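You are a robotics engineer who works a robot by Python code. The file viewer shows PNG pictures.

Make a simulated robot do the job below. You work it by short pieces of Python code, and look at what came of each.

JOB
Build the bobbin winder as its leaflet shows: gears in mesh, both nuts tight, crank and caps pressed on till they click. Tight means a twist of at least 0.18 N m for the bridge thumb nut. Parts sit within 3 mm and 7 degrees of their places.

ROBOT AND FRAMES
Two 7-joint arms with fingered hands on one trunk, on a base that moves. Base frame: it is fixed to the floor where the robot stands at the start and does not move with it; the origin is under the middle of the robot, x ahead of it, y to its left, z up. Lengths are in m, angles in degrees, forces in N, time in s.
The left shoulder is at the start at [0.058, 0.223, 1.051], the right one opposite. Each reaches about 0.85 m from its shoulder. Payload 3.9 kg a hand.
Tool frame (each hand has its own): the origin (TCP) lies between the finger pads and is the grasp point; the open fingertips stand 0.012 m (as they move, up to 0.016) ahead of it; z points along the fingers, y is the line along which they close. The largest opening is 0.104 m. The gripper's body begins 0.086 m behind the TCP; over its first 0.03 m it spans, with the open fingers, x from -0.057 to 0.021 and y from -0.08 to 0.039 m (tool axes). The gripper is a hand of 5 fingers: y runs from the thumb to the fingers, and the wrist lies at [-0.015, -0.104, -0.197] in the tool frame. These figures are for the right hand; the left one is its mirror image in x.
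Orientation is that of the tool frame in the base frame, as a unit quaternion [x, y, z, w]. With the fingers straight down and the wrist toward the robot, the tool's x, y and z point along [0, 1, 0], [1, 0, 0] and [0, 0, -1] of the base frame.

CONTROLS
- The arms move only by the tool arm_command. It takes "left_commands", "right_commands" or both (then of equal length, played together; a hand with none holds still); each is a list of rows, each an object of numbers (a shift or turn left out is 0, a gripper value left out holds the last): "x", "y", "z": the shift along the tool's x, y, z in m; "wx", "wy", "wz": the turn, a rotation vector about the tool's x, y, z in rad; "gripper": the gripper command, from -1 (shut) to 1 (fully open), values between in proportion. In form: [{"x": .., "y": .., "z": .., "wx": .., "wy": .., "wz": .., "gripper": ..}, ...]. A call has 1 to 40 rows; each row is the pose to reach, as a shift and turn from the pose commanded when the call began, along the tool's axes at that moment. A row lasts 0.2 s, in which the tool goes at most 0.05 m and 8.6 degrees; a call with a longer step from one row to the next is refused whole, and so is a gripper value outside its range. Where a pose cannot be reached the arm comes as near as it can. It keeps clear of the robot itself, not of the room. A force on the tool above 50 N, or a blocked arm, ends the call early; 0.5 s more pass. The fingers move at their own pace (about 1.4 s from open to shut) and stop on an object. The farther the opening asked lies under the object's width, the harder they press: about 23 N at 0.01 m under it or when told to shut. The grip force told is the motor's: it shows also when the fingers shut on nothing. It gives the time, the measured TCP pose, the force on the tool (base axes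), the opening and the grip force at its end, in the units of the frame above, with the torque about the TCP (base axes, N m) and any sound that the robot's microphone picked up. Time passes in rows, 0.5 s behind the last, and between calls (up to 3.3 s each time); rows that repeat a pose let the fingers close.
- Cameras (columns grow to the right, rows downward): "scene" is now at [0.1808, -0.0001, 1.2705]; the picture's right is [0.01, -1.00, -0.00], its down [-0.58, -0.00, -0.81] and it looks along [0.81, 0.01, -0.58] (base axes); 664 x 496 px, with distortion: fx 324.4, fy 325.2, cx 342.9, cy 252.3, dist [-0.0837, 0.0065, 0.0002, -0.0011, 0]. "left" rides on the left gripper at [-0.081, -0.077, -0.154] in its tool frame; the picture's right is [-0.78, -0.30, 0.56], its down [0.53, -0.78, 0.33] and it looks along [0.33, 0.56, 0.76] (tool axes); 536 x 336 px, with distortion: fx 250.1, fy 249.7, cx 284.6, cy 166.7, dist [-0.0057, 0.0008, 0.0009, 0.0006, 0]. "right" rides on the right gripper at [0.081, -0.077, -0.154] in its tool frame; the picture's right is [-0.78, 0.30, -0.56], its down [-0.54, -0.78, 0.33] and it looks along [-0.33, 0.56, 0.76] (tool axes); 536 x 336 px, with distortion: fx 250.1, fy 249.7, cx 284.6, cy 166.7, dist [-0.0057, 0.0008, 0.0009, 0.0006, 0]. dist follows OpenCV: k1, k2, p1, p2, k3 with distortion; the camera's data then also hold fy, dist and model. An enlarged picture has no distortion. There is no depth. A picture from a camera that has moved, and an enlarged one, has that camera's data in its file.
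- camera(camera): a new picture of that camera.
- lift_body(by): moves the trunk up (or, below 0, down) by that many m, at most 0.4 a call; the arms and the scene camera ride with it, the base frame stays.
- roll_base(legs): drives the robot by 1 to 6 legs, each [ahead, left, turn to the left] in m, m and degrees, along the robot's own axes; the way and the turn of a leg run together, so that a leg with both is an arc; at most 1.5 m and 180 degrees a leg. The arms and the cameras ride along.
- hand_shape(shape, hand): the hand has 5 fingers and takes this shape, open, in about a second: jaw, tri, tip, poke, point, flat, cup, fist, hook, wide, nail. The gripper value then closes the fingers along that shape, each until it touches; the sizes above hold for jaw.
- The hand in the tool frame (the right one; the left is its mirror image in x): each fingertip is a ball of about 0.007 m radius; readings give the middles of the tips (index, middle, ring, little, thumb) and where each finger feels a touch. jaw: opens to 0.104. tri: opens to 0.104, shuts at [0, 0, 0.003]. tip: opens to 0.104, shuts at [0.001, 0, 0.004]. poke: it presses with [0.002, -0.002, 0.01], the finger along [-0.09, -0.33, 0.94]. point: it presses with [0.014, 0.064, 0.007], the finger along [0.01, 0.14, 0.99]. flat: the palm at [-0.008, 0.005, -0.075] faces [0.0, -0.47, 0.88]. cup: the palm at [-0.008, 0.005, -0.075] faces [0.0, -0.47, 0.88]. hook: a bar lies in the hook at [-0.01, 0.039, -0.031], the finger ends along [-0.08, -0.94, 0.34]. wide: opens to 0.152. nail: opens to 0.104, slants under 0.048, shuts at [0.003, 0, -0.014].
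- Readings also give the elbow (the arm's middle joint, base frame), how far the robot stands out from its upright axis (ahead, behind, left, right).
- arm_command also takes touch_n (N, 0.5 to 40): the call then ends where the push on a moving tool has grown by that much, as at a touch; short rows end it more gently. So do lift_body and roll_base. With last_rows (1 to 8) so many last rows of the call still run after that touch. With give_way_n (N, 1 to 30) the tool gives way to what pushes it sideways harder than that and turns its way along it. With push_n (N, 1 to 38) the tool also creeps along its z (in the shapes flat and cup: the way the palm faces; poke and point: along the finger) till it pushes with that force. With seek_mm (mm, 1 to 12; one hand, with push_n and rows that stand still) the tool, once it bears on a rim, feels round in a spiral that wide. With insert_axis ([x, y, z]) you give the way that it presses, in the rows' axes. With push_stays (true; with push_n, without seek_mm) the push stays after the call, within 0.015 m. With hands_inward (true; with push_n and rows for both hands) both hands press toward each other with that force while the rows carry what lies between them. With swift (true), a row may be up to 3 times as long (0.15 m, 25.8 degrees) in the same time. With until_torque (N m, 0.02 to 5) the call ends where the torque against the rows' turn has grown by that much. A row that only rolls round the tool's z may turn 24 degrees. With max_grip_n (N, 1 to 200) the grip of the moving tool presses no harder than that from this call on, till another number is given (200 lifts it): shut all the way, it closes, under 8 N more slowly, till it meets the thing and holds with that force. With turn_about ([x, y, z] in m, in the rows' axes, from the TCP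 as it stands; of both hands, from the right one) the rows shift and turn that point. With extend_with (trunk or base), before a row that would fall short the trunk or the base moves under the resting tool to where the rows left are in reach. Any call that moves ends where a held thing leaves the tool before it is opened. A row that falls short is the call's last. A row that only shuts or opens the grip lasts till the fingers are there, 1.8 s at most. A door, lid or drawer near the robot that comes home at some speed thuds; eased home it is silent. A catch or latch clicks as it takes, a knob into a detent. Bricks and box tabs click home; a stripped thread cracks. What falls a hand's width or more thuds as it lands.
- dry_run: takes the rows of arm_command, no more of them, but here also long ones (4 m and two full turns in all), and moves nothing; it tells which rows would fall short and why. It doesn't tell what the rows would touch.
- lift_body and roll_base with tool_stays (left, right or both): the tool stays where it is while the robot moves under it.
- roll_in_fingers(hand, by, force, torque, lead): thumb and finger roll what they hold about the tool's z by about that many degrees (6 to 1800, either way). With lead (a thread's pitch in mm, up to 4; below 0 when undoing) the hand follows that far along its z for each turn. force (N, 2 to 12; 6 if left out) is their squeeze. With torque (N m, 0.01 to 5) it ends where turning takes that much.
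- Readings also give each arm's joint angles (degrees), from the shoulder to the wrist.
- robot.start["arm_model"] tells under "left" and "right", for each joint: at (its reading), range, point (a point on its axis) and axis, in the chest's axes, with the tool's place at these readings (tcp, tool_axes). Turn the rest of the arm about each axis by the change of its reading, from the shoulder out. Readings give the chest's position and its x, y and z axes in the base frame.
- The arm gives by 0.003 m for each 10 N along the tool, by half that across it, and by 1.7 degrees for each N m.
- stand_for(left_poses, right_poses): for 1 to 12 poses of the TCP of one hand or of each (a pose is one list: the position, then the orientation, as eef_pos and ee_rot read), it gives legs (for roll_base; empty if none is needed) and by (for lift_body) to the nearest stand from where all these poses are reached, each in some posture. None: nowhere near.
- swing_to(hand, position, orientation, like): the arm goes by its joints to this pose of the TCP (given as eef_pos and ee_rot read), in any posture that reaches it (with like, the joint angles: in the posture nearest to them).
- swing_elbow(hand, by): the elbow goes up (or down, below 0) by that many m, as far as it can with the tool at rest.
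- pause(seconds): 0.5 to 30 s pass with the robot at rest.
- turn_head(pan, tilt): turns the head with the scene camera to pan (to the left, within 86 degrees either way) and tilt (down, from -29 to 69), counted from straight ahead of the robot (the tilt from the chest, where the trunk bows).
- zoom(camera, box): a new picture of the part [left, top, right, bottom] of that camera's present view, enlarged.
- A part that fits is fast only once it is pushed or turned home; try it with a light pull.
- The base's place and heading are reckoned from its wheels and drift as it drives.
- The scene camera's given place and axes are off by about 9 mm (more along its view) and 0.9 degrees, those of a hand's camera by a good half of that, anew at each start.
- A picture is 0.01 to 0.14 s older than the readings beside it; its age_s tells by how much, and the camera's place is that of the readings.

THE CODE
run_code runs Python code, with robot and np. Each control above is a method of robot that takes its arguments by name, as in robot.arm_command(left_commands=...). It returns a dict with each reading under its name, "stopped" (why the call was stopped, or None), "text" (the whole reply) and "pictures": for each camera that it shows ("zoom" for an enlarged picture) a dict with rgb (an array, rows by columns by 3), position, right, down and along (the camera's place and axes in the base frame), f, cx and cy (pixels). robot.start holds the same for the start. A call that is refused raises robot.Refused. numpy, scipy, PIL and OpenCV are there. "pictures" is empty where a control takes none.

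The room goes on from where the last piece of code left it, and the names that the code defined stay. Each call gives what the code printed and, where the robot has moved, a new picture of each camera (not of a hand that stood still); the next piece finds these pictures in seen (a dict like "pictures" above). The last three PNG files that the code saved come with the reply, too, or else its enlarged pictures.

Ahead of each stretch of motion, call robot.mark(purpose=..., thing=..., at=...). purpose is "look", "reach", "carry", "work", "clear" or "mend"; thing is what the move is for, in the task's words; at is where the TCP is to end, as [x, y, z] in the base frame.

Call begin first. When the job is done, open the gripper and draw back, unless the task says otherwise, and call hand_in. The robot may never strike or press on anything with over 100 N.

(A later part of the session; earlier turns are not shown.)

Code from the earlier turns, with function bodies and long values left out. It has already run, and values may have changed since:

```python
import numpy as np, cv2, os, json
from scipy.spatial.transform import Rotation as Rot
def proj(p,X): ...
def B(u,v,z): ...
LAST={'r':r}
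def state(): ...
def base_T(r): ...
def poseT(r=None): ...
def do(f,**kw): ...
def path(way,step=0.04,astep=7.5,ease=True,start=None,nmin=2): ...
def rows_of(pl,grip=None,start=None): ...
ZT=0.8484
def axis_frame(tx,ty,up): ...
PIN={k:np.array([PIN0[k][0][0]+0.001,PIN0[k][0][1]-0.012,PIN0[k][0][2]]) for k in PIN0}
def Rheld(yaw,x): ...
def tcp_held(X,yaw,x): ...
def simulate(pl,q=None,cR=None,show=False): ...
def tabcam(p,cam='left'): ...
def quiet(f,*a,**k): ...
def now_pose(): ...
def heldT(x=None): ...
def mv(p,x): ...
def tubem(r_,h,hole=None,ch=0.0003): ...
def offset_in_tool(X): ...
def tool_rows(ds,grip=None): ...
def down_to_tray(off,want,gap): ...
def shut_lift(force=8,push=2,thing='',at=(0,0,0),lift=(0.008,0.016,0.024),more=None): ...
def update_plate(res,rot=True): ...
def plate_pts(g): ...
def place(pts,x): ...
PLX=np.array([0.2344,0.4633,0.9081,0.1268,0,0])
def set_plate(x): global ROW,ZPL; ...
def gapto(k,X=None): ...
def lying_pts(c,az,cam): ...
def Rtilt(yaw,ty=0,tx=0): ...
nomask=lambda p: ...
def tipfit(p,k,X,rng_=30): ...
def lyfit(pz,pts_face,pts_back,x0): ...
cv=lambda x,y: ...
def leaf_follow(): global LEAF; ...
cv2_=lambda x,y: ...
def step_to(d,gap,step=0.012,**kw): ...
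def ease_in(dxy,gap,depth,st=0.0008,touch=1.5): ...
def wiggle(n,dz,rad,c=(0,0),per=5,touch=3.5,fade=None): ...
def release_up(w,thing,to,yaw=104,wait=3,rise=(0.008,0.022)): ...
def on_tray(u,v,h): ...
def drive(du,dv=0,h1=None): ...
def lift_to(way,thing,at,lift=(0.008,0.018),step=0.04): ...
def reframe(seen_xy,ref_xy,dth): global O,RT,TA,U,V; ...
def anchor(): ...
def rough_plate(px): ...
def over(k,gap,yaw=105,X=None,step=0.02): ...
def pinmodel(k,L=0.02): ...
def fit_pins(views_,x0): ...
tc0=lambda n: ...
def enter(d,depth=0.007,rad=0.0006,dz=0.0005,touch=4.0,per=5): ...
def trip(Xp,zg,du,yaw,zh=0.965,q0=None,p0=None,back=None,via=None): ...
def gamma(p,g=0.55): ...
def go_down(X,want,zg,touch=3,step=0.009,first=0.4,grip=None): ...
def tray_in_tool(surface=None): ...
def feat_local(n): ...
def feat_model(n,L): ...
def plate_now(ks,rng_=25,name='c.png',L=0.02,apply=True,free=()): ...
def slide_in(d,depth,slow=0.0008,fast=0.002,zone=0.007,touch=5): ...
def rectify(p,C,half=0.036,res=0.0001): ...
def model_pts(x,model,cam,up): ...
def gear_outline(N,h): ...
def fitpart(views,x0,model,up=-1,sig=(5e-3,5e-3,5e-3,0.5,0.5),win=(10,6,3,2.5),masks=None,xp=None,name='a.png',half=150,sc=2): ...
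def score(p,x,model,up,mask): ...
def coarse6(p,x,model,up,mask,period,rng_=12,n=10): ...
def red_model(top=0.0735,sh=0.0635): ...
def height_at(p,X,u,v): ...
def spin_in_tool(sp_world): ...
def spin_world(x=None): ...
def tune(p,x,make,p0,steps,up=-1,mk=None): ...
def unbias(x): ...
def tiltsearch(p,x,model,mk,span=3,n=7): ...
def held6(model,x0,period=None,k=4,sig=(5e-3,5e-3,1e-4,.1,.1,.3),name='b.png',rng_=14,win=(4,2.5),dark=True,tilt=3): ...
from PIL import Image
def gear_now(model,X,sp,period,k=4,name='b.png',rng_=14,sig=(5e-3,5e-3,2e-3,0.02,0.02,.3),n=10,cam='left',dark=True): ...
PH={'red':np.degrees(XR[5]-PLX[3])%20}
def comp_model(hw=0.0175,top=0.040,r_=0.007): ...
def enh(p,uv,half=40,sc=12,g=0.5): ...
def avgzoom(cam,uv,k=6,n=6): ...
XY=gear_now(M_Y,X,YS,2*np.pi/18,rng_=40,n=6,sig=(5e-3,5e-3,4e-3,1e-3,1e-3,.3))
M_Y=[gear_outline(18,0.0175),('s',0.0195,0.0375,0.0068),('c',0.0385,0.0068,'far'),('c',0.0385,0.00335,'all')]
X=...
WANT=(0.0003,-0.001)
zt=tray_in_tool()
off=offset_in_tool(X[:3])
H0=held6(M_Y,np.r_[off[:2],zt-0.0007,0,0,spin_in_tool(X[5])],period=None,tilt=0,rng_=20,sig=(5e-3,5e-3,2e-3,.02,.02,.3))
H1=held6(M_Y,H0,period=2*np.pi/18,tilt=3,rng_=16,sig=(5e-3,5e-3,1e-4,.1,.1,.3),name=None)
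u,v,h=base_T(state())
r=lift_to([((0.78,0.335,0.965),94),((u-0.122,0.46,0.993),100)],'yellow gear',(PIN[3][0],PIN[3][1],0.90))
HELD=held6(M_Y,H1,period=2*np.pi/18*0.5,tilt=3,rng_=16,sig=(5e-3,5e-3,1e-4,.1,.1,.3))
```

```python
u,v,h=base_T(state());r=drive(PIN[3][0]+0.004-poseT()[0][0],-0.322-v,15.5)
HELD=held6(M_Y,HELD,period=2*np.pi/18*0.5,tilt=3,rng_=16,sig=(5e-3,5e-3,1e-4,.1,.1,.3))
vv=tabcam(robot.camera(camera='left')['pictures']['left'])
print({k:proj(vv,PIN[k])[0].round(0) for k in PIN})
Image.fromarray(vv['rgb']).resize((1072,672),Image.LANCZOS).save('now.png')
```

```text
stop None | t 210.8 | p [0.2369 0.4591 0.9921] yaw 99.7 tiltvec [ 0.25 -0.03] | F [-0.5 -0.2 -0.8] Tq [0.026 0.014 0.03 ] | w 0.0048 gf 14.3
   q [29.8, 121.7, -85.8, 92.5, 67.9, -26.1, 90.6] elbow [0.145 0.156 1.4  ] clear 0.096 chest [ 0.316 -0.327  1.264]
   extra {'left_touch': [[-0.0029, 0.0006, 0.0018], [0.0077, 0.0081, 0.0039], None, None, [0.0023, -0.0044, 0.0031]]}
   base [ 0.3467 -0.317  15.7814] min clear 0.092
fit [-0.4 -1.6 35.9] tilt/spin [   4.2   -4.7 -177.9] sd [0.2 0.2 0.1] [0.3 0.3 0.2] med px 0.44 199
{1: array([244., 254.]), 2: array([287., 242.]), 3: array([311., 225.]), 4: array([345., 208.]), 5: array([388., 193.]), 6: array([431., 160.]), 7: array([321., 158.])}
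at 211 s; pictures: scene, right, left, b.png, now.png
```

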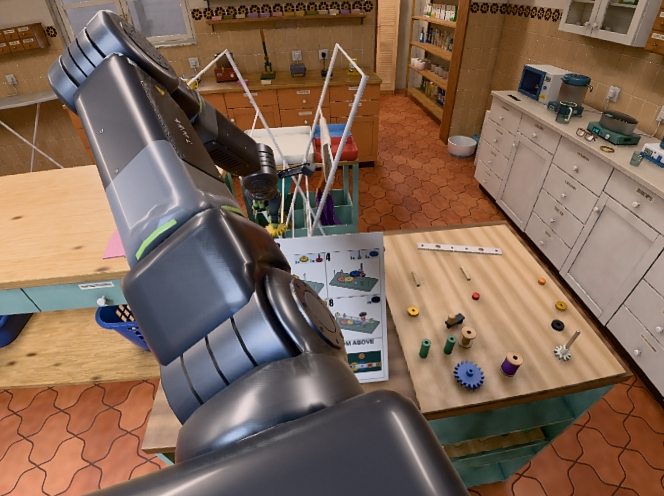

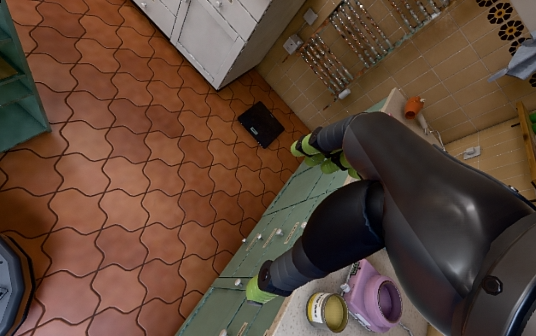

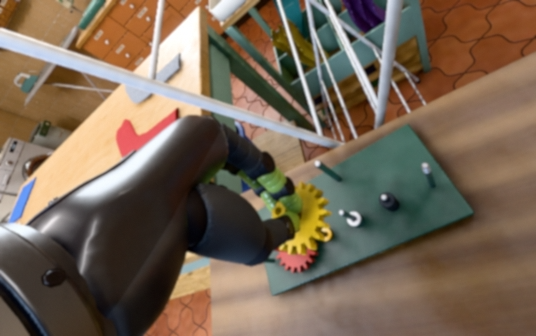

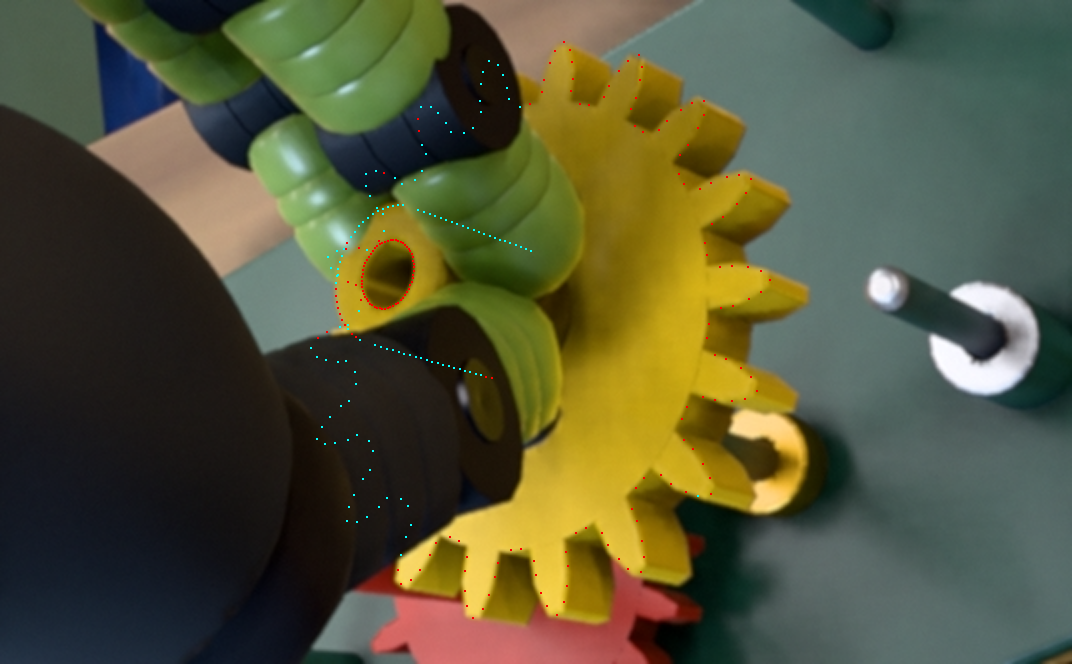

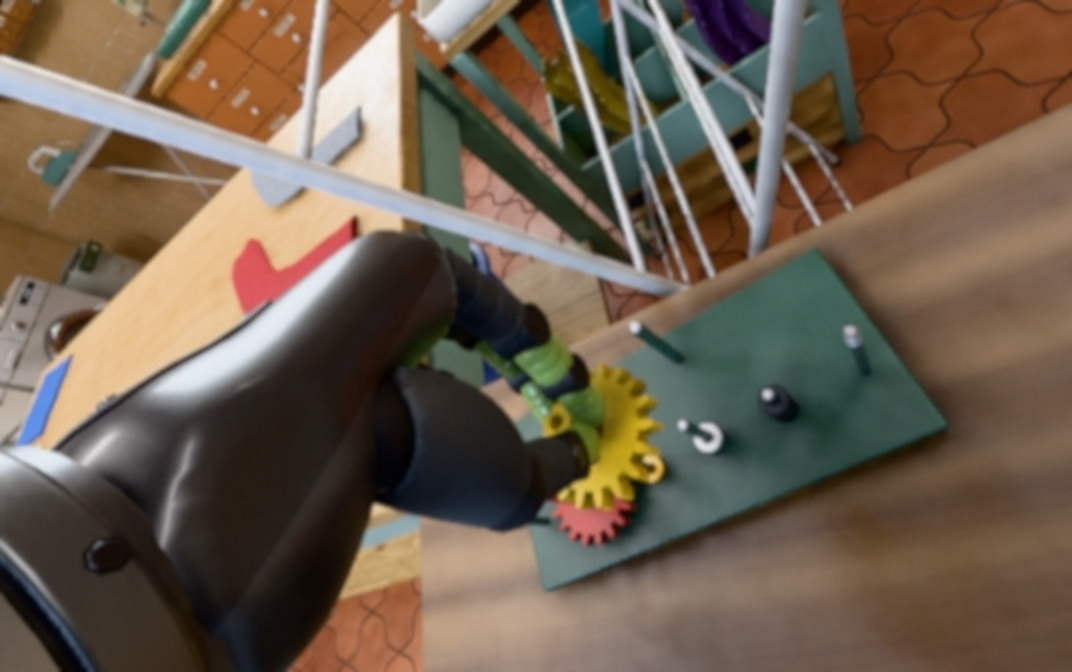

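```python
rough_plate({4:(342,213),5:(384,197),6:(425,165),7:(318,164)})
plate_now([4,5,6,7],L=0.007);anchor()
def wrap(a,p): return (a+p/2)%p-p/2
def pinion_target(ph_wheel,Np=10):
    """row-frame angle of a pinion tooth that meshes with a wheel (to its left) having a tooth at ph_wheel (row frame)"""
    return (180-wrap(ph_wheel,20)*18/Np+180/Np)%(360/Np)
def yaw_for(target_row,off,x,near=97,per=36):
    R=Rheld(near,unbias(x));e1,e2,_=axis_frame(x[3],x[4],-1);dd=R@(e1*np.cos(x[5])+e2*np.sin(x[5]));cur=np.degrees(np.arctan2(dd[1],dd[0])-PLX[3])+off
    return near+wrap(target_row-cur,per)
tg=pinion_target(PH['red']);yw=yaw_for(tg,18,HELD);print(tg,yw)
robot.mark(purpose='carry',thing='yellow gear',at=list(B(PIN[3][0],PIN[3][1],0.899)))
r=over(3,0.009,yaw=yw)
plate_now([4,5,6,7],L=0.007)
HELD=held6(M_Y,HELD,period=2*np.pi/18*0.5,tilt=2,rng_=12,sig=(5e-3,5e-3,1e-4,.1,.1,.3))
d=gapto(3);print(yaw_for(tg,18,HELD))
```

```text
rough [0.2346 0.4646] 8.103214340350206
   plate [0.234  0.4657 0.9098] row 7.43 tilt [0.05 0.05] moved [-0.6  1.2 -0.1] resid [-1.1  0.6  0.3 -0.2 -0.1 -0.4  0.8  0.1 -0.1 -1.2  0.3  0.3] 
   reframed: base [ 0.3432 -0.3152 15.1491] tcp [0.2421 0.462  0.9921]
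9.174665121592113 90.1087386742643
   plan: rows 5 q [ 38. 118. -97.  92.  44. -23. 101.] clear 0.066 max dq 6.9
stop None | t 212.3 | p [0.2201 0.4657 0.954 ] yaw 89.7 tiltvec [-4.41  3.97] | F [-0.2  0.7 -0.3] Tq [-0.014  0.004 -0.02 ] | w 0.0048 gf 14.1
   q [38.8, 118.5, -97.2, 91.7, 43.4, -23.1, 100.6] elbow [0.134 0.162 1.369] clear 0.066 chest [ 0.312 -0.325  1.264]
   extra {'left_touch': [[-0.0019, 0.0014, 0.0016], [0.0069, 0.0086, 0.004], None, None, [0.0028, -0.0042, 0.003]], "left joints allow a turn about the tool's z of": [110.0, -130.0]}
   plate [0.2387 0.4683 0.9095] row 6.71 tilt [0.06 0.04] moved [-0.5 -0.4 -0.2] resid [-0.5  0.3 -0.5  0.1  0.2 -0.6  1.   0.2 -0.4 -0.2  0.4  0.2] 
fit [-0.3 -1.7 35.9] tilt/spin [   4.4   -4.7 -177.9] sd [0.2 0.2 0.1] [0.3 0.3 0.2] med px 0.48 211
   pin - part (mm) [-0.42 -0.29 -8.78] lean [0.1 0.1]
89.96232061613506
at 212 s; pictures: scene, left, c.png, b.png
```

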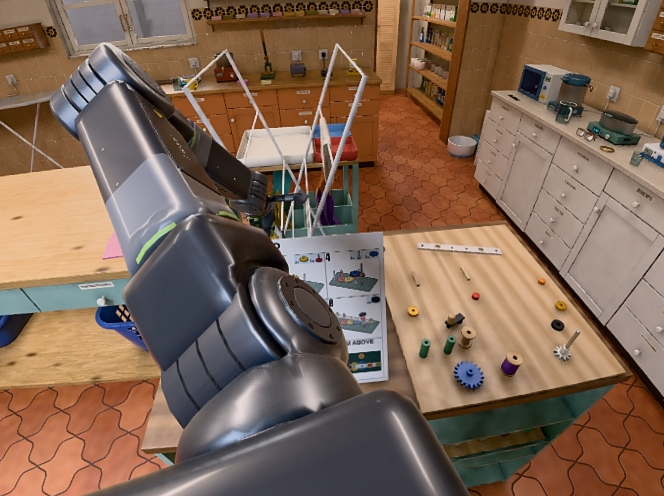

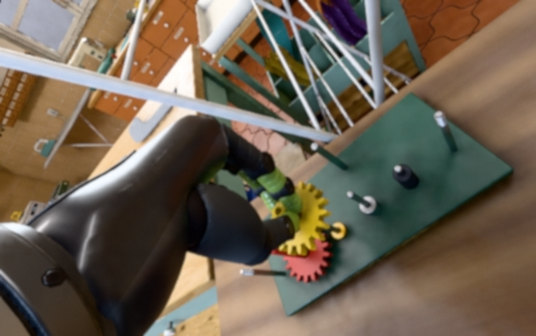

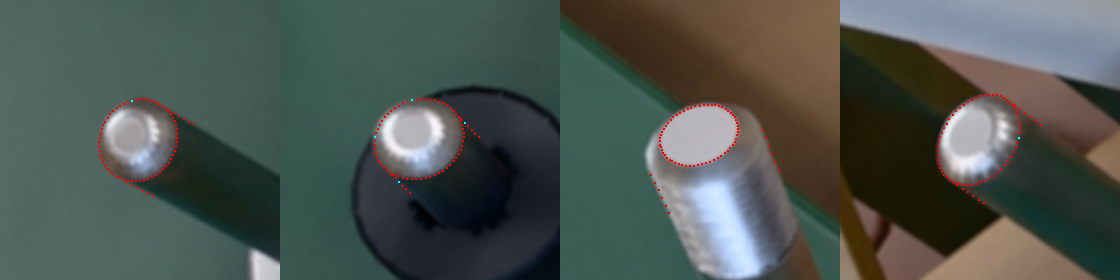

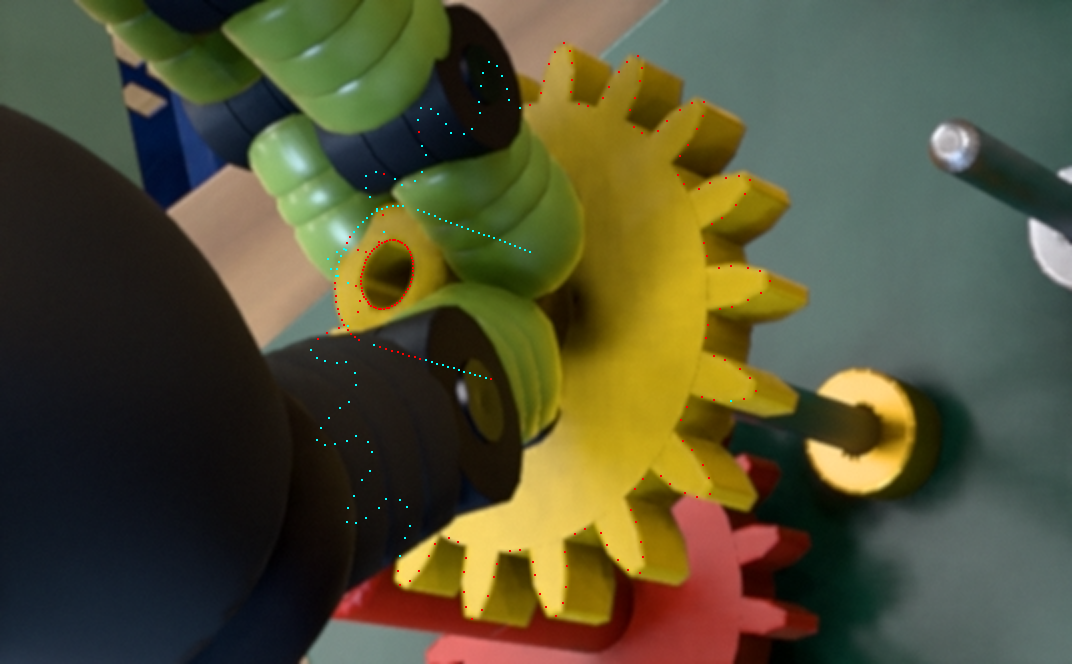

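```python
plate_now([1,4,5,6,7],L=0.007,name=None)
for i in range(2): xx=held6(M_Y,HELD,period=None,tilt=0,rng_=2,sig=(5e-3,5e-3,3e-3,.1,.1,.3),name=None)
xx=held6(M_Y,HELD,period=None,tilt=0,rng_=2,sig=(5e-3,5e-3,3e-3,.1,.1,.3),name=None,k=6)
d=gapto(3)
```

```text
plate [0.2387 0.4684 0.9093] row 6.69 tilt [ 0.13 -0.05] moved [-0.   0.1 -0.3] resid [-0.5  0.  -0.1  0.2 -0.2  0.1 -0.1 -0.5  1.3  0.2 -0.8 -0.   0.7 -0.3] 
fit [-0.1 -1.6 36.1] tilt/spin [   4.4   -4.6 -178.1] sd [0.3 0.2 0.4] [0.3 0.3 0.2] med px 0.45 202
fit [-0.1 -1.7 36.1] tilt/spin [   4.4   -4.6 -178.1] sd [0.3 0.2 0.4] [0.3 0.3 0.2] med px 0.45 204
fit [-0.1 -1.5 36.5] tilt/spin [   4.4   -4.8 -177.9] sd [0.2 0.2 0.3] [0.3 0.3 0.2] med px 0.4 147
   pin - part (mm) [-0.44 -0.19 -9.08] lean [0.1 0.1]
at 212 s; pictures: 757_zoom.png, 759_zoom.png, 761_zoom.png
```

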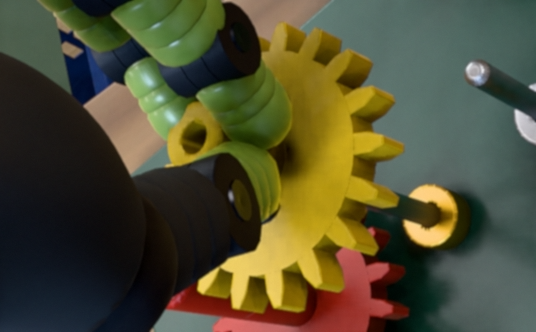

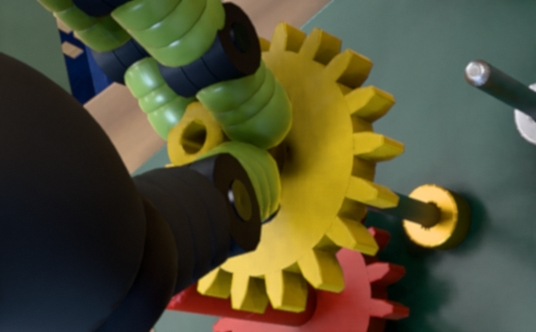

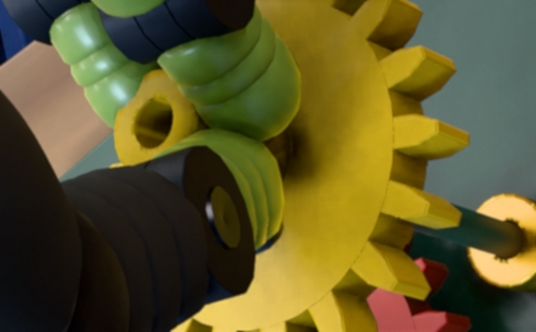

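```python
SG=(5e-3,5e-3,1e-4,.1,.1,.3)
r=step_to(d,0.002)
plate_now([1,4,5,6,7],L=0.007,name=None)
HELD=held6(M_Y,HELD,period=None,tilt=0,rng_=4,sig=SG)
d=gapto(3);print(yaw_for(tg,18,HELD))
```

```text
stop None | t 213.1 | p [0.2195 0.4649 0.9464] yaw 89.9 tiltvec [-4.41  3.97] | F [ 0.6  0.2 -0.5] Tq [-0.009  0.018  0.   ] | w 0.0044 gf 13.9
   q [40.1, 117.6, -98.5, 91.1, 41.9, -23.3, 101.7] elbow [0.132 0.163 1.367] clear 0.063 chest [ 0.312 -0.325  1.264]
   extra {'left_touch': [[-0.0025, 0.001, 0.003], [0.0043, 0.0081, 0.004], None, None, [0.0023, -0.0051, 0.0035]], "left joints allow a turn about the tool's z of": [110.0, -130.0]}
   plate [0.2379 0.4686 0.9093] row 6.68 tilt [ 0.14 -0.04] moved [-0.8  0.2  0. ] resid [-0.4 -0.  -0.1  0.2 -0.3  0.1 -0.1 -0.5  1.5  0.2 -0.8 -0.   0.8 -0.2] 
fit [-0.5 -2.7 35.9] tilt/spin [   4.8   -3.6 -178.4] sd [0.2 0.2 0.1] [0.3 0.4 0.2] med px 0.52 189
   pin - part (mm) [-0.42  0.78 -1.53] lean [1.3 0.5]
89.45507446008199
at 213 s; pictures: scene, left, b.png
```

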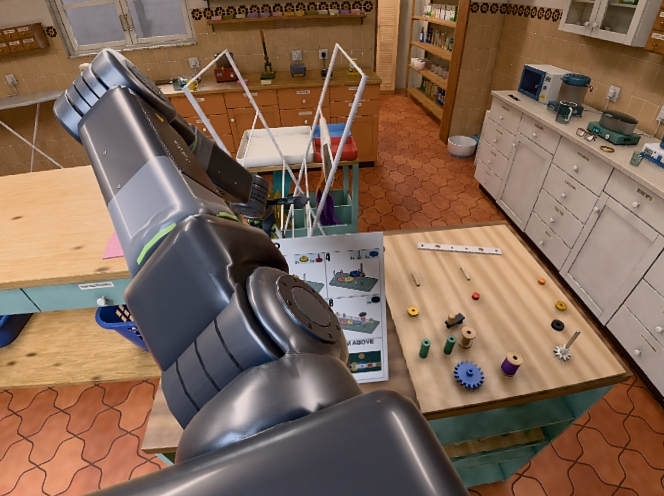

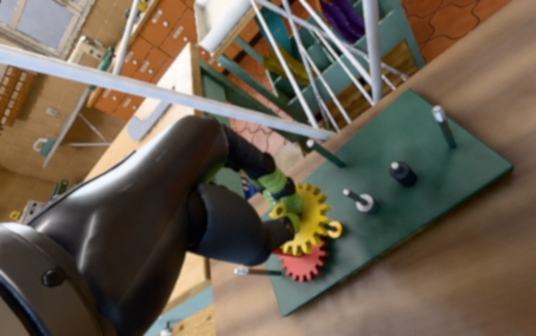

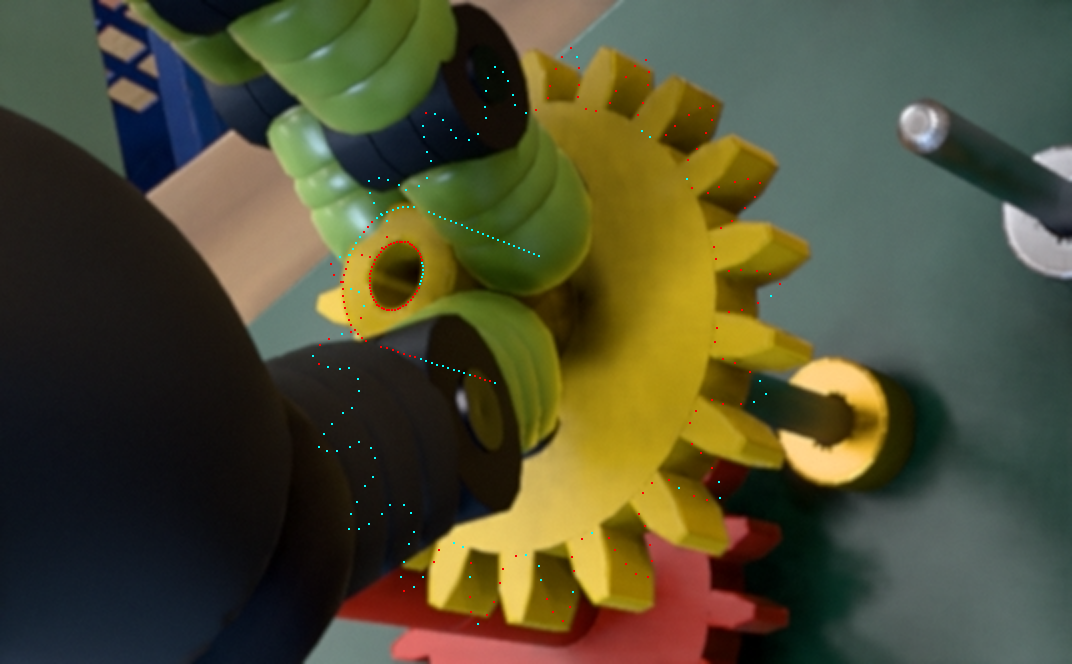

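```python
H_=HELD.copy();H_[5]+=np.radians(10)
HELD=held6(M_Y,H_,period=2*np.pi/18*0.5,tilt=4,rng_=12,sig=SG)
xx=held6(M_Y,HELD,period=None,tilt=0,rng_=2,sig=(5e-3,5e-3,3e-3,.1,.1,.3),name=None)
d=gapto(3);print(yaw_for(tg,18,HELD));print(state()['left_fingertips'])
```

```text
fit [-0.2 -2.  35.9] tilt/spin [   4.    -3.4 -167.6] sd [0.2 0.1 0.1] [0.3 0.3 0.2] med px 0.35 206
fit [-0.1 -1.9 36. ] tilt/spin [   3.9   -3.3 -167.7] sd [0.3 0.2 0.4] [0.3 0.3 0.2] med px 0.34 207
   pin - part (mm) [-0.21  0.11 -1.59] lean [ 1.4 -0.3]
100.22330562841579
[[-0.0086, 0.0021, 0.0025], [0.0058, 0.0115, 0.0038], [0.025, -0.0037, -0.0643], [0.0367, -0.0062, -0.0707], [0.0014, -0.0103, 0.0027]]
at 213 s; pictures: b.png
```

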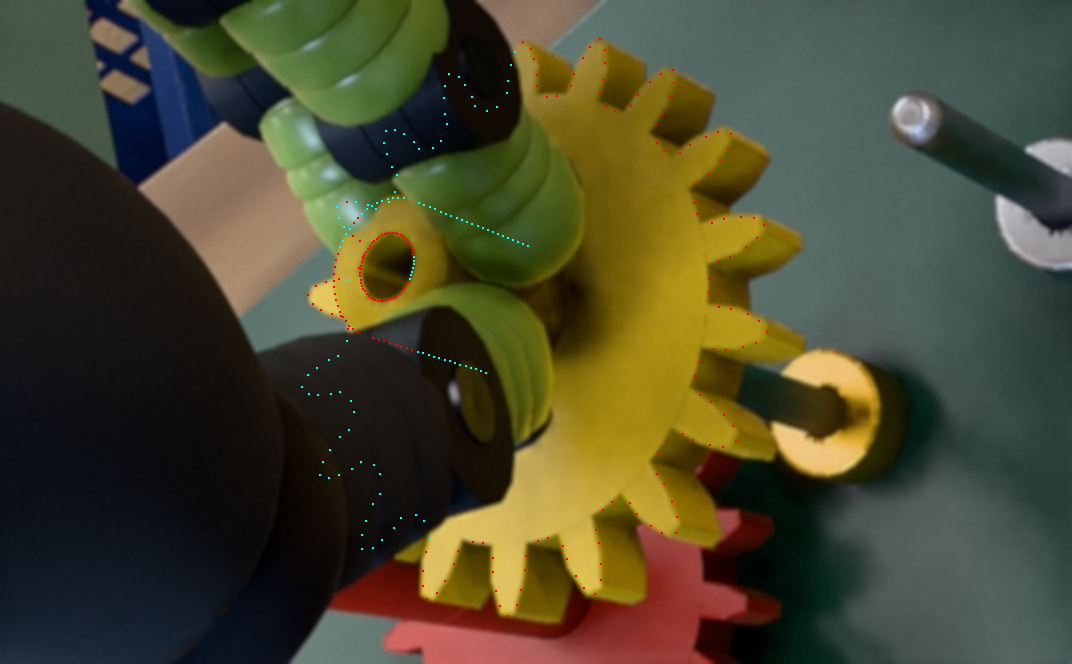

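```python
r=slide_in(d,0.014)
plate_now([1,4,5,6,7],L=0.007,name=None)
HELD=held6(M_Y,HELD,period=2*np.pi/18*0.8,tilt=3,rng_=12,sig=SG)
d=gapto(3);print(yaw_for(tg,18,HELD))
```

```text
stop None | t 216.4 | p [0.2179 0.4661 0.9307] yaw 89.8 tiltvec [-4.44  4.08] | F [-0.2  1.2  1.8] Tq [ 0.028 -0.031 -0.01 ] | w 0.0037 gf 13.8
   q [42.6, 115.7, -101.4, 89.7, 38.9, -23.4, 104.1] elbow [0.134 0.172 1.352] clear 0.056 chest [ 0.312 -0.325  1.264]
   extra {'left_touch': [[-0.0029, 0.0008, 0.0029], [0.0043, 0.0049, 0.004], None, None, [0.0003, -0.0072, 0.0023]], "left joints allow a turn about the tool's z of": [100.0, -130.0]}
   plate [0.2372 0.4675 0.9088] row 6.73 tilt [ 0.13 -0.04] moved [-0.6 -1.1 -0.5] resid [-0.4 -0.  -0.2  0.3 -0.5 -0.1  0.1 -0.4  1.6  0.3 -1.4  0.1  0.8 -0.2] 
fit [ 1.1 -2.5 35.9] tilt/spin [   0.4   -1.2 -173.3] sd [0.2 0.2 0.1] [0.4 0.4 0.2] med px 0.47 185
   pin - part (mm) [ 1.5  -0.56 13.4 ] lean [ 3.6 -3.8]
94.58812842429506
at 216 s; pictures: scene, left, b.png
```

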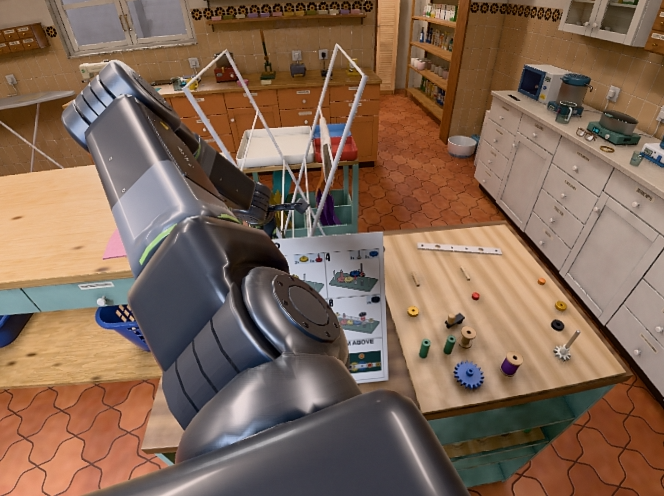

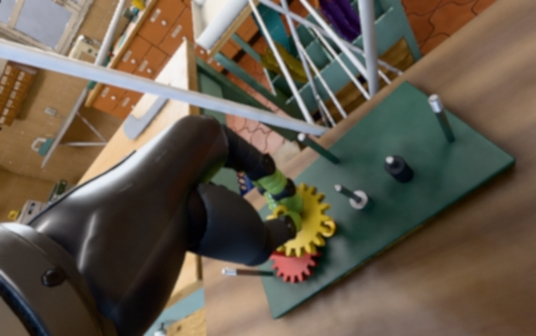

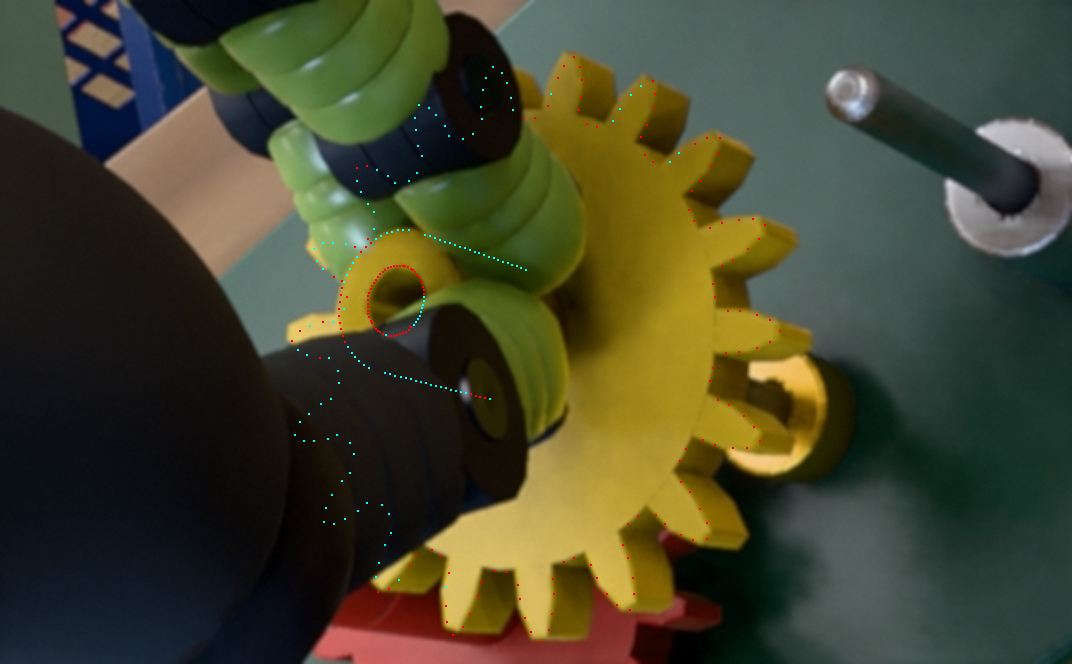

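```python
xx=held6(M_Y,HELD,period=None,tilt=1,rng_=3,sig=(5e-3,5e-3,3e-3,.1,.1,.3),name='b.png')
print(state()['left_fingertips'])
b,ax=heldT(unbias(xx));print((PIN[3]-b)*1e3,np.degrees(ax))
```

```text
fit [ 1.  -1.6 35.1] tilt/spin [  -1.8   -0.8 -172.6] sd [0.2 0.2 0.4] [0.3 0.3 0.2] med px 0.38 205
[[-0.0075, 0.0008, 0.0034], [0.0045, 0.0089, 0.0038], [0.025, -0.0037, -0.0643], [0.0367, -0.0062, -0.0707], [-0.0012, -0.01, 0.0016]]
[ 1.3323 -1.3706 12.623 ] [ 4.0327 -6.0469 56.8329]
at 216 s; pictures: b.png
```

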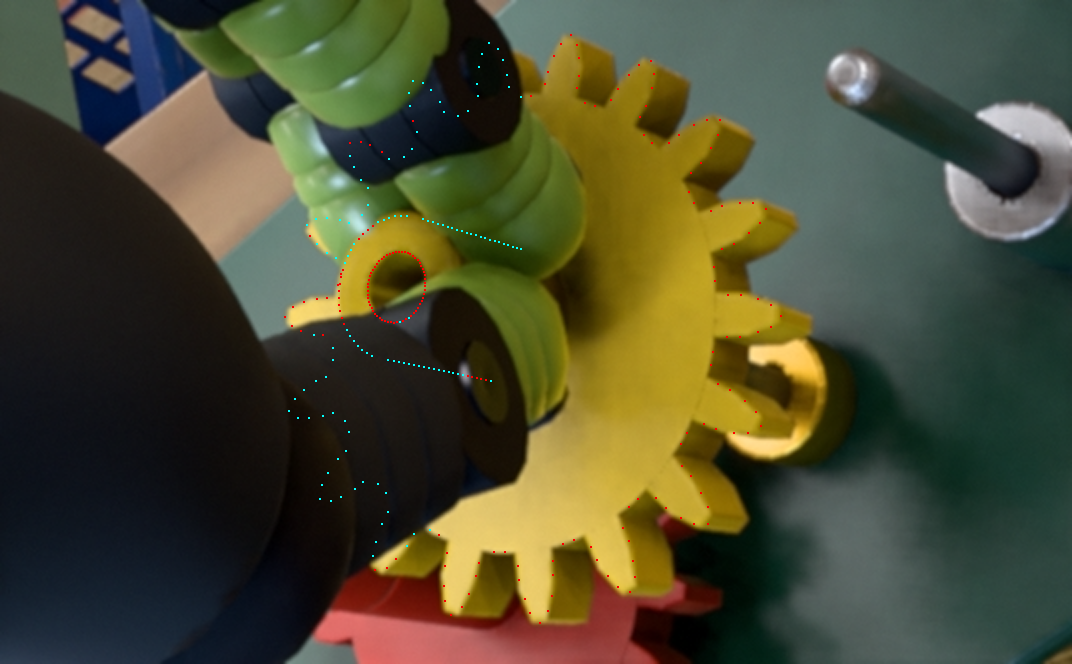

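```python
HELD=xx;yw=yaw_for(tg,18,HELD);print(yw)
p1,R1=tcp_held(PIN[3]+[0,0,-0.0135],yw,unbias(HELD));p2=p1-[0,0,0.009]
st=now_pose();pl=path([(p1,R1)],start=st,nmin=3)+[(p1+(p2-p1)*s,R1) for s in (0.25,0.5,0.75,1)]
print(simulate(pl),(p1-st[0])*1e3)
r=do('arm_command',left_commands=rows_of(pl,start=st),touch_n=6)
plate_now([1,4,5,6,7],L=0.007,name=None)
SF=(5e-3,5e-3,3e-3,.1,.1,.3)
HELD=held6(M_Y,HELD,period=2*np.pi/18*0.8,tilt=4,rng_=12,sig=SF,name=None)
HELD=held6(M_Y,HELD,period=None,tilt=2,rng_=3,sig=SF)
d=gapto(3);print(yaw_for(tg,18,HELD))
```

```text
95.29541135807284
(array([ 30.5497, 112.848 , -96.0519,  83.7801,  62.3535, -15.8339,  93.9608]), 0.062, np.float64(10.4)) [-1.4147  2.4416 -0.8132]
stop None | t 218.4 | p [0.2182 0.4678 0.9222] yaw 95.2 tiltvec [-0.02 -1.92] | F [0.2 1.1 0. ] Tq [ 0.009  0.005 -0.01 ] | w 0.0037 gf 14.1
   q [30.0, 113.1, -95.9, 83.7, 62.4, -15.1, 94.2] elbow [0.161 0.183 1.358] clear 0.074 chest [ 0.312 -0.325  1.264]
   extra {'left_touch': [None, [0.0069, 0.0051, 0.0048], None, None, [0.0, -0.0048, 0.0018]], "left joints allow a turn about the tool's z of": [90.0, -110.0]}
   plate [0.2382 0.4682 0.9096] row 6.68 tilt [ 0.2  -0.11] moved [0.9 0.7 0.8] resid [-0.5 -0.   0.  -0.2 -0.   0.3 -0.1 -0.4  0.8  0.4 -0.4 -0.1  1.2 -0.6] 
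fit [ 1.9 -0.6 35.3] tilt/spin [  -2.7   -0.4 -178.5] sd [0.3 0.2 0.5] [0.4 0.3 0.2] med px 0.38 174
fit [ 2.  -0.5 35.5] tilt/spin [  -2.8   -0.4 -178.5] sd [0.3 0.2 0.5] [0.4 0.3 0.2] med px 0.35 174
   pin - part (mm) [ 0.62 -0.28 23.11] lean [ 0.3 -1.1]
89.39442267277502
at 218 s; pictures: scene, left, b.png
```

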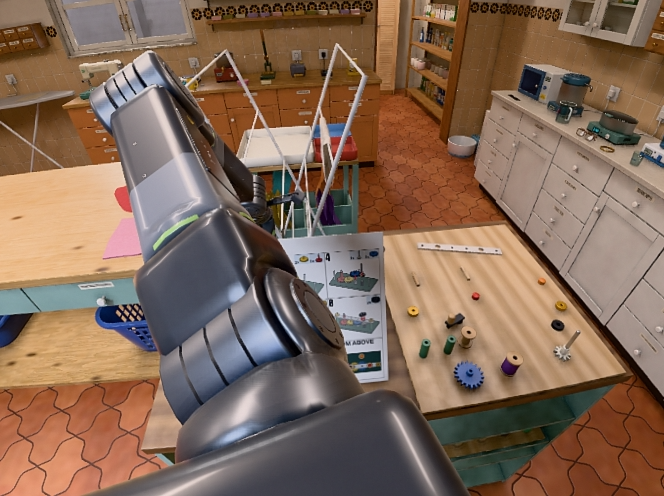

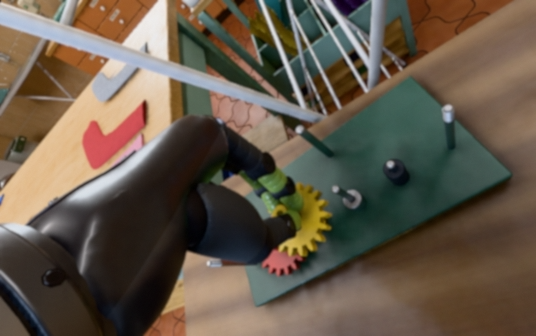

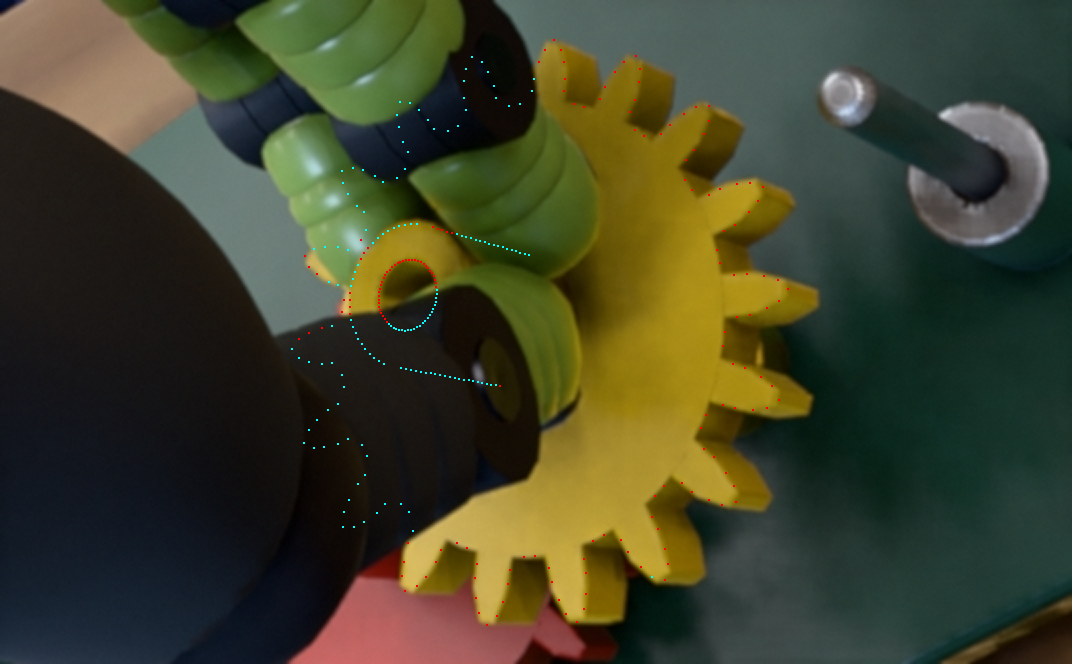

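```python
def sink_turn(k,depth,dyaw,n=None,touch=5,side=(0,0),step=0.0025):
    """turn about the pin's axis while sinking the held part's bottom to this depth under the pin's tip"""
    st=now_pose();b,ax=heldT(HELD);dz=PIN[k][2]-depth-b[2];c=PIN[k].copy();n=n or max(2,int(np.ceil(abs(dz)/step)),int(np.ceil(abs(dyaw)/6)));pl=[]
    for i in range(1,n+1):
        s=i/n;s2=min(1,i/max(1,n-1));Rz=Rot.from_rotvec([0,0,np.radians(dyaw)*s2]).as_matrix()
        pl.append((c+Rz@(st[0]-c)+[side[0]*s2,side[1]*s2,dz*s],Rz@st[1]))
    q,m,mx=simulate(pl);print('   plan',q.round(0),m,mx);assert m>0.02
    return do('arm_command',left_commands=rows_of(pl,start=st),touch_n=touch)
r=sink_turn(3,0.0365,89.4-95.2)
plate_now([4,5,6,7],L=0.007,name=None)
HELD=held6(M_Y,HELD,period=2*np.pi/18*0.8,tilt=4,rng_=12,sig=SF,name=None)
HELD=held6(M_Y,HELD,period=None,tilt=2,rng_=3,sig=SF)
d=gapto(3)
def phase_now(x=None):
    x=HELD if x is None else x;e1,e2,_=axis_frame(x[3],x[4],-1);dd=now_pose()[1]@(e1*np.cos(x[5])+e2*np.sin(x[5]));return np.degrees(np.arctan2(dd[1],dd[0])-PLX[3])
print('turn needed',wrap(tg-(phase_now()+18),36))
```

```text
plan [  33.  111. -100.   82.   57.  -11.   94.] 0.067 1.5
stop None | t 220.1 | p [0.2202 0.4684 0.9088] yaw 89.3 tiltvec [-0.23 -1.94] | F [0.1 0.7 0.2] Tq [0.058 0.019 0.01 ] | w 0.0032 gf 13.8
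   q [32.3, 111.4, -99.9, 81.8, 57.7, -10.1, 93.7] elbow [0.158 0.188 1.35 ] clear 0.067 chest [ 0.312 -0.325  1.264]
   extra {'left_touch': [[-0.0025, 0.0, 0.0011], [0.0061, 0.006, 0.0036], None, None, [-0.0001, -0.0049, 0.0023]], "left joints allow a turn about the tool's z of": [80.0, -110.0]}
   plate [0.2376 0.4691 0.9108] row 6.70 tilt [0.16 0.01] moved [-0.6  0.9  1.2] resid [-0.3 -0.4 -0.4  0.6  0.1 -0.4  0.9  0.5  1.1  0.   0.9  0.1] 
fit [ 2.1 -0.2 35.7] tilt/spin [  -2.4   -0.9 -183.7] sd [0.3 0.2 0.5] [0.4 0.4 0.2] med px 0.38 165
fit [ 2.1 -0.3 35.9] tilt/spin [  -2.    -1.  -183.8] sd [0.3 0.3 0.5] [0.4 0.3 0.2] med px 0.4 155
   pin - part (mm) [ 0.6  -0.53 37.4 ] lean [-0.3 -0.2]
turn needed -5.249550575938411
at 220 s; pictures: scene, left, b.png
```

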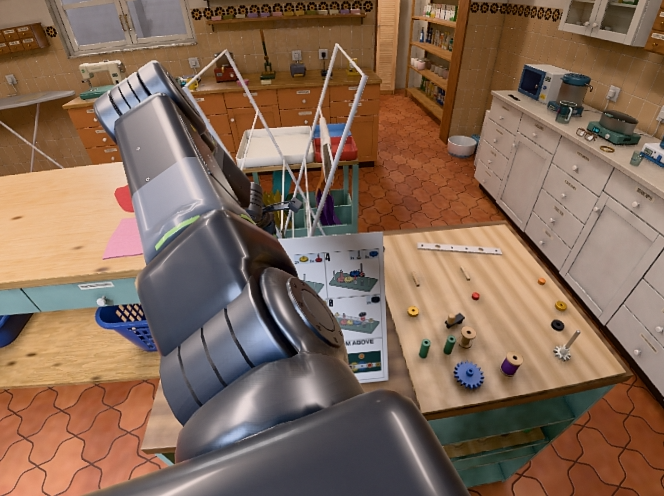

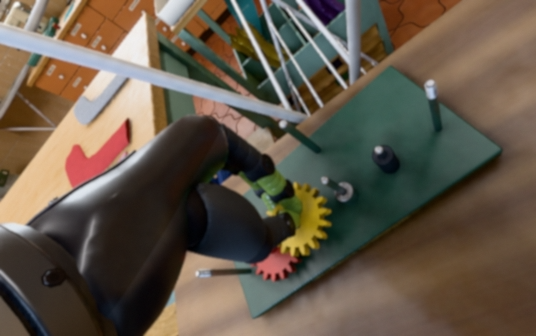

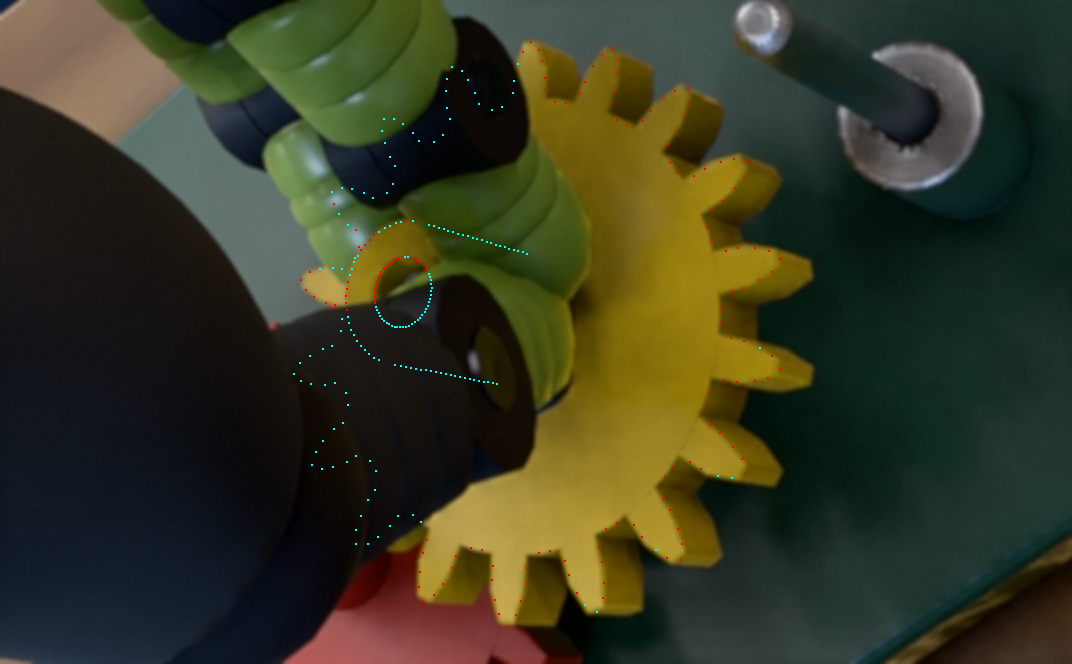

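```python
def turn_then_sink(k,dyaw,depth,touch=3,step=0.001,nt=2,side=(0,0)):
    st=now_pose();b,ax=heldT(HELD);dz=PIN[k][2]-depth-b[2];c=PIN[k].copy();pl=[]
    for i in range(1,nt+1):
        Rz=Rot.from_rotvec([0,0,np.radians(dyaw)*i/nt]).as_matrix();pl.append((c+Rz@(st[0]-c)+np.r_[side,0]*i/nt,Rz@st[1]))
    n=max(2,int(np.ceil(abs(dz)/step)));e=pl[-1] if pl else st;pl+=[(e[0]+[0,0,dz*i/n],e[1]) for i in range(1,n+1)]
    q,m,mx=simulate(pl);print('   plan',q.round(0),m,mx);assert m>0.02
    return do('arm_command',left_commands=rows_of(pl,start=st),touch_n=touch)
r=turn_then_sink(3,-5.2,0.0462)
plate_now([4,5,6,7],L=0.007,name=None)
HELD=held6(M_Y,HELD,period=2*np.pi/18*0.8,tilt=4,rng_=12,sig=SF,name=None)
HELD=held6(M_Y,HELD,period=None,tilt=2,rng_=3,sig=SF)
d=gapto(3);print('turn needed',wrap(tg-(phase_now()+18),36))
```

```text
plan [  34.  110. -102.   80.   55.   -6.   92.] 0.064 2.5
stop stopped in row 10 (left hand): the force on the tool changed by as much as was asked; the commanded pose now lies on the row's line, as far along as the tool got | t 222.6 | p [0.2195 0.4673 0.9049] yaw 84.3 tiltvec [-0.21 -1.91] | F [1.1 0.6 1.2] Tq [0.048 0.037 0.03 ] | w 0.0027 gf 13.7
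   q [33.3, 110.8, -102.0, 80.3, 55.7, -5.5, 91.6] elbow [0.161 0.19  1.345] clear 0.066 chest [ 0.313 -0.325  1.264]
   extra {'left_touch': [[-0.0018, -0.0006, 0.001], [0.0071, 0.0047, 0.0041], None, None, [-0.0003, -0.0065, 0.0012]], "left joints allow a turn about the tool's z of": [80.0, -120.0], 'stopped in row 10 (left hand)': "the force on the tool changed by as much as was asked; the commanded pose now lies on the row's line, as far along as the tool got"}
   plate [0.2369 0.4679 0.9098] row 6.79 tilt [0.14 0.08] moved [-0.7 -1.2 -1. ] resid [-0.5  0.1 -0.2  0.5 -0.  -0.7  1.2  0.1 -0.1  0.2  0.8  0.4] 
fit [ 3.  -0.7 35.2] tilt/spin [  -2.7   -0.3 -186. ] sd [0.3 0.3 0.5] [0.5 0.5 0.2] med px 0.47 148
fit [ 3.  -0.9 35. ] tilt/spin [  -2.2    0.2 -186.2] sd [0.3 0.3 0.5] [0.4 0.4 0.2] med px 0.4 148
   pin - part (mm) [ 1.03 -0.64 41.18] lean [ 0.7 -0.7]
turn needed -2.5649663347114036
at 223 s; pictures: scene, left, b.png
```

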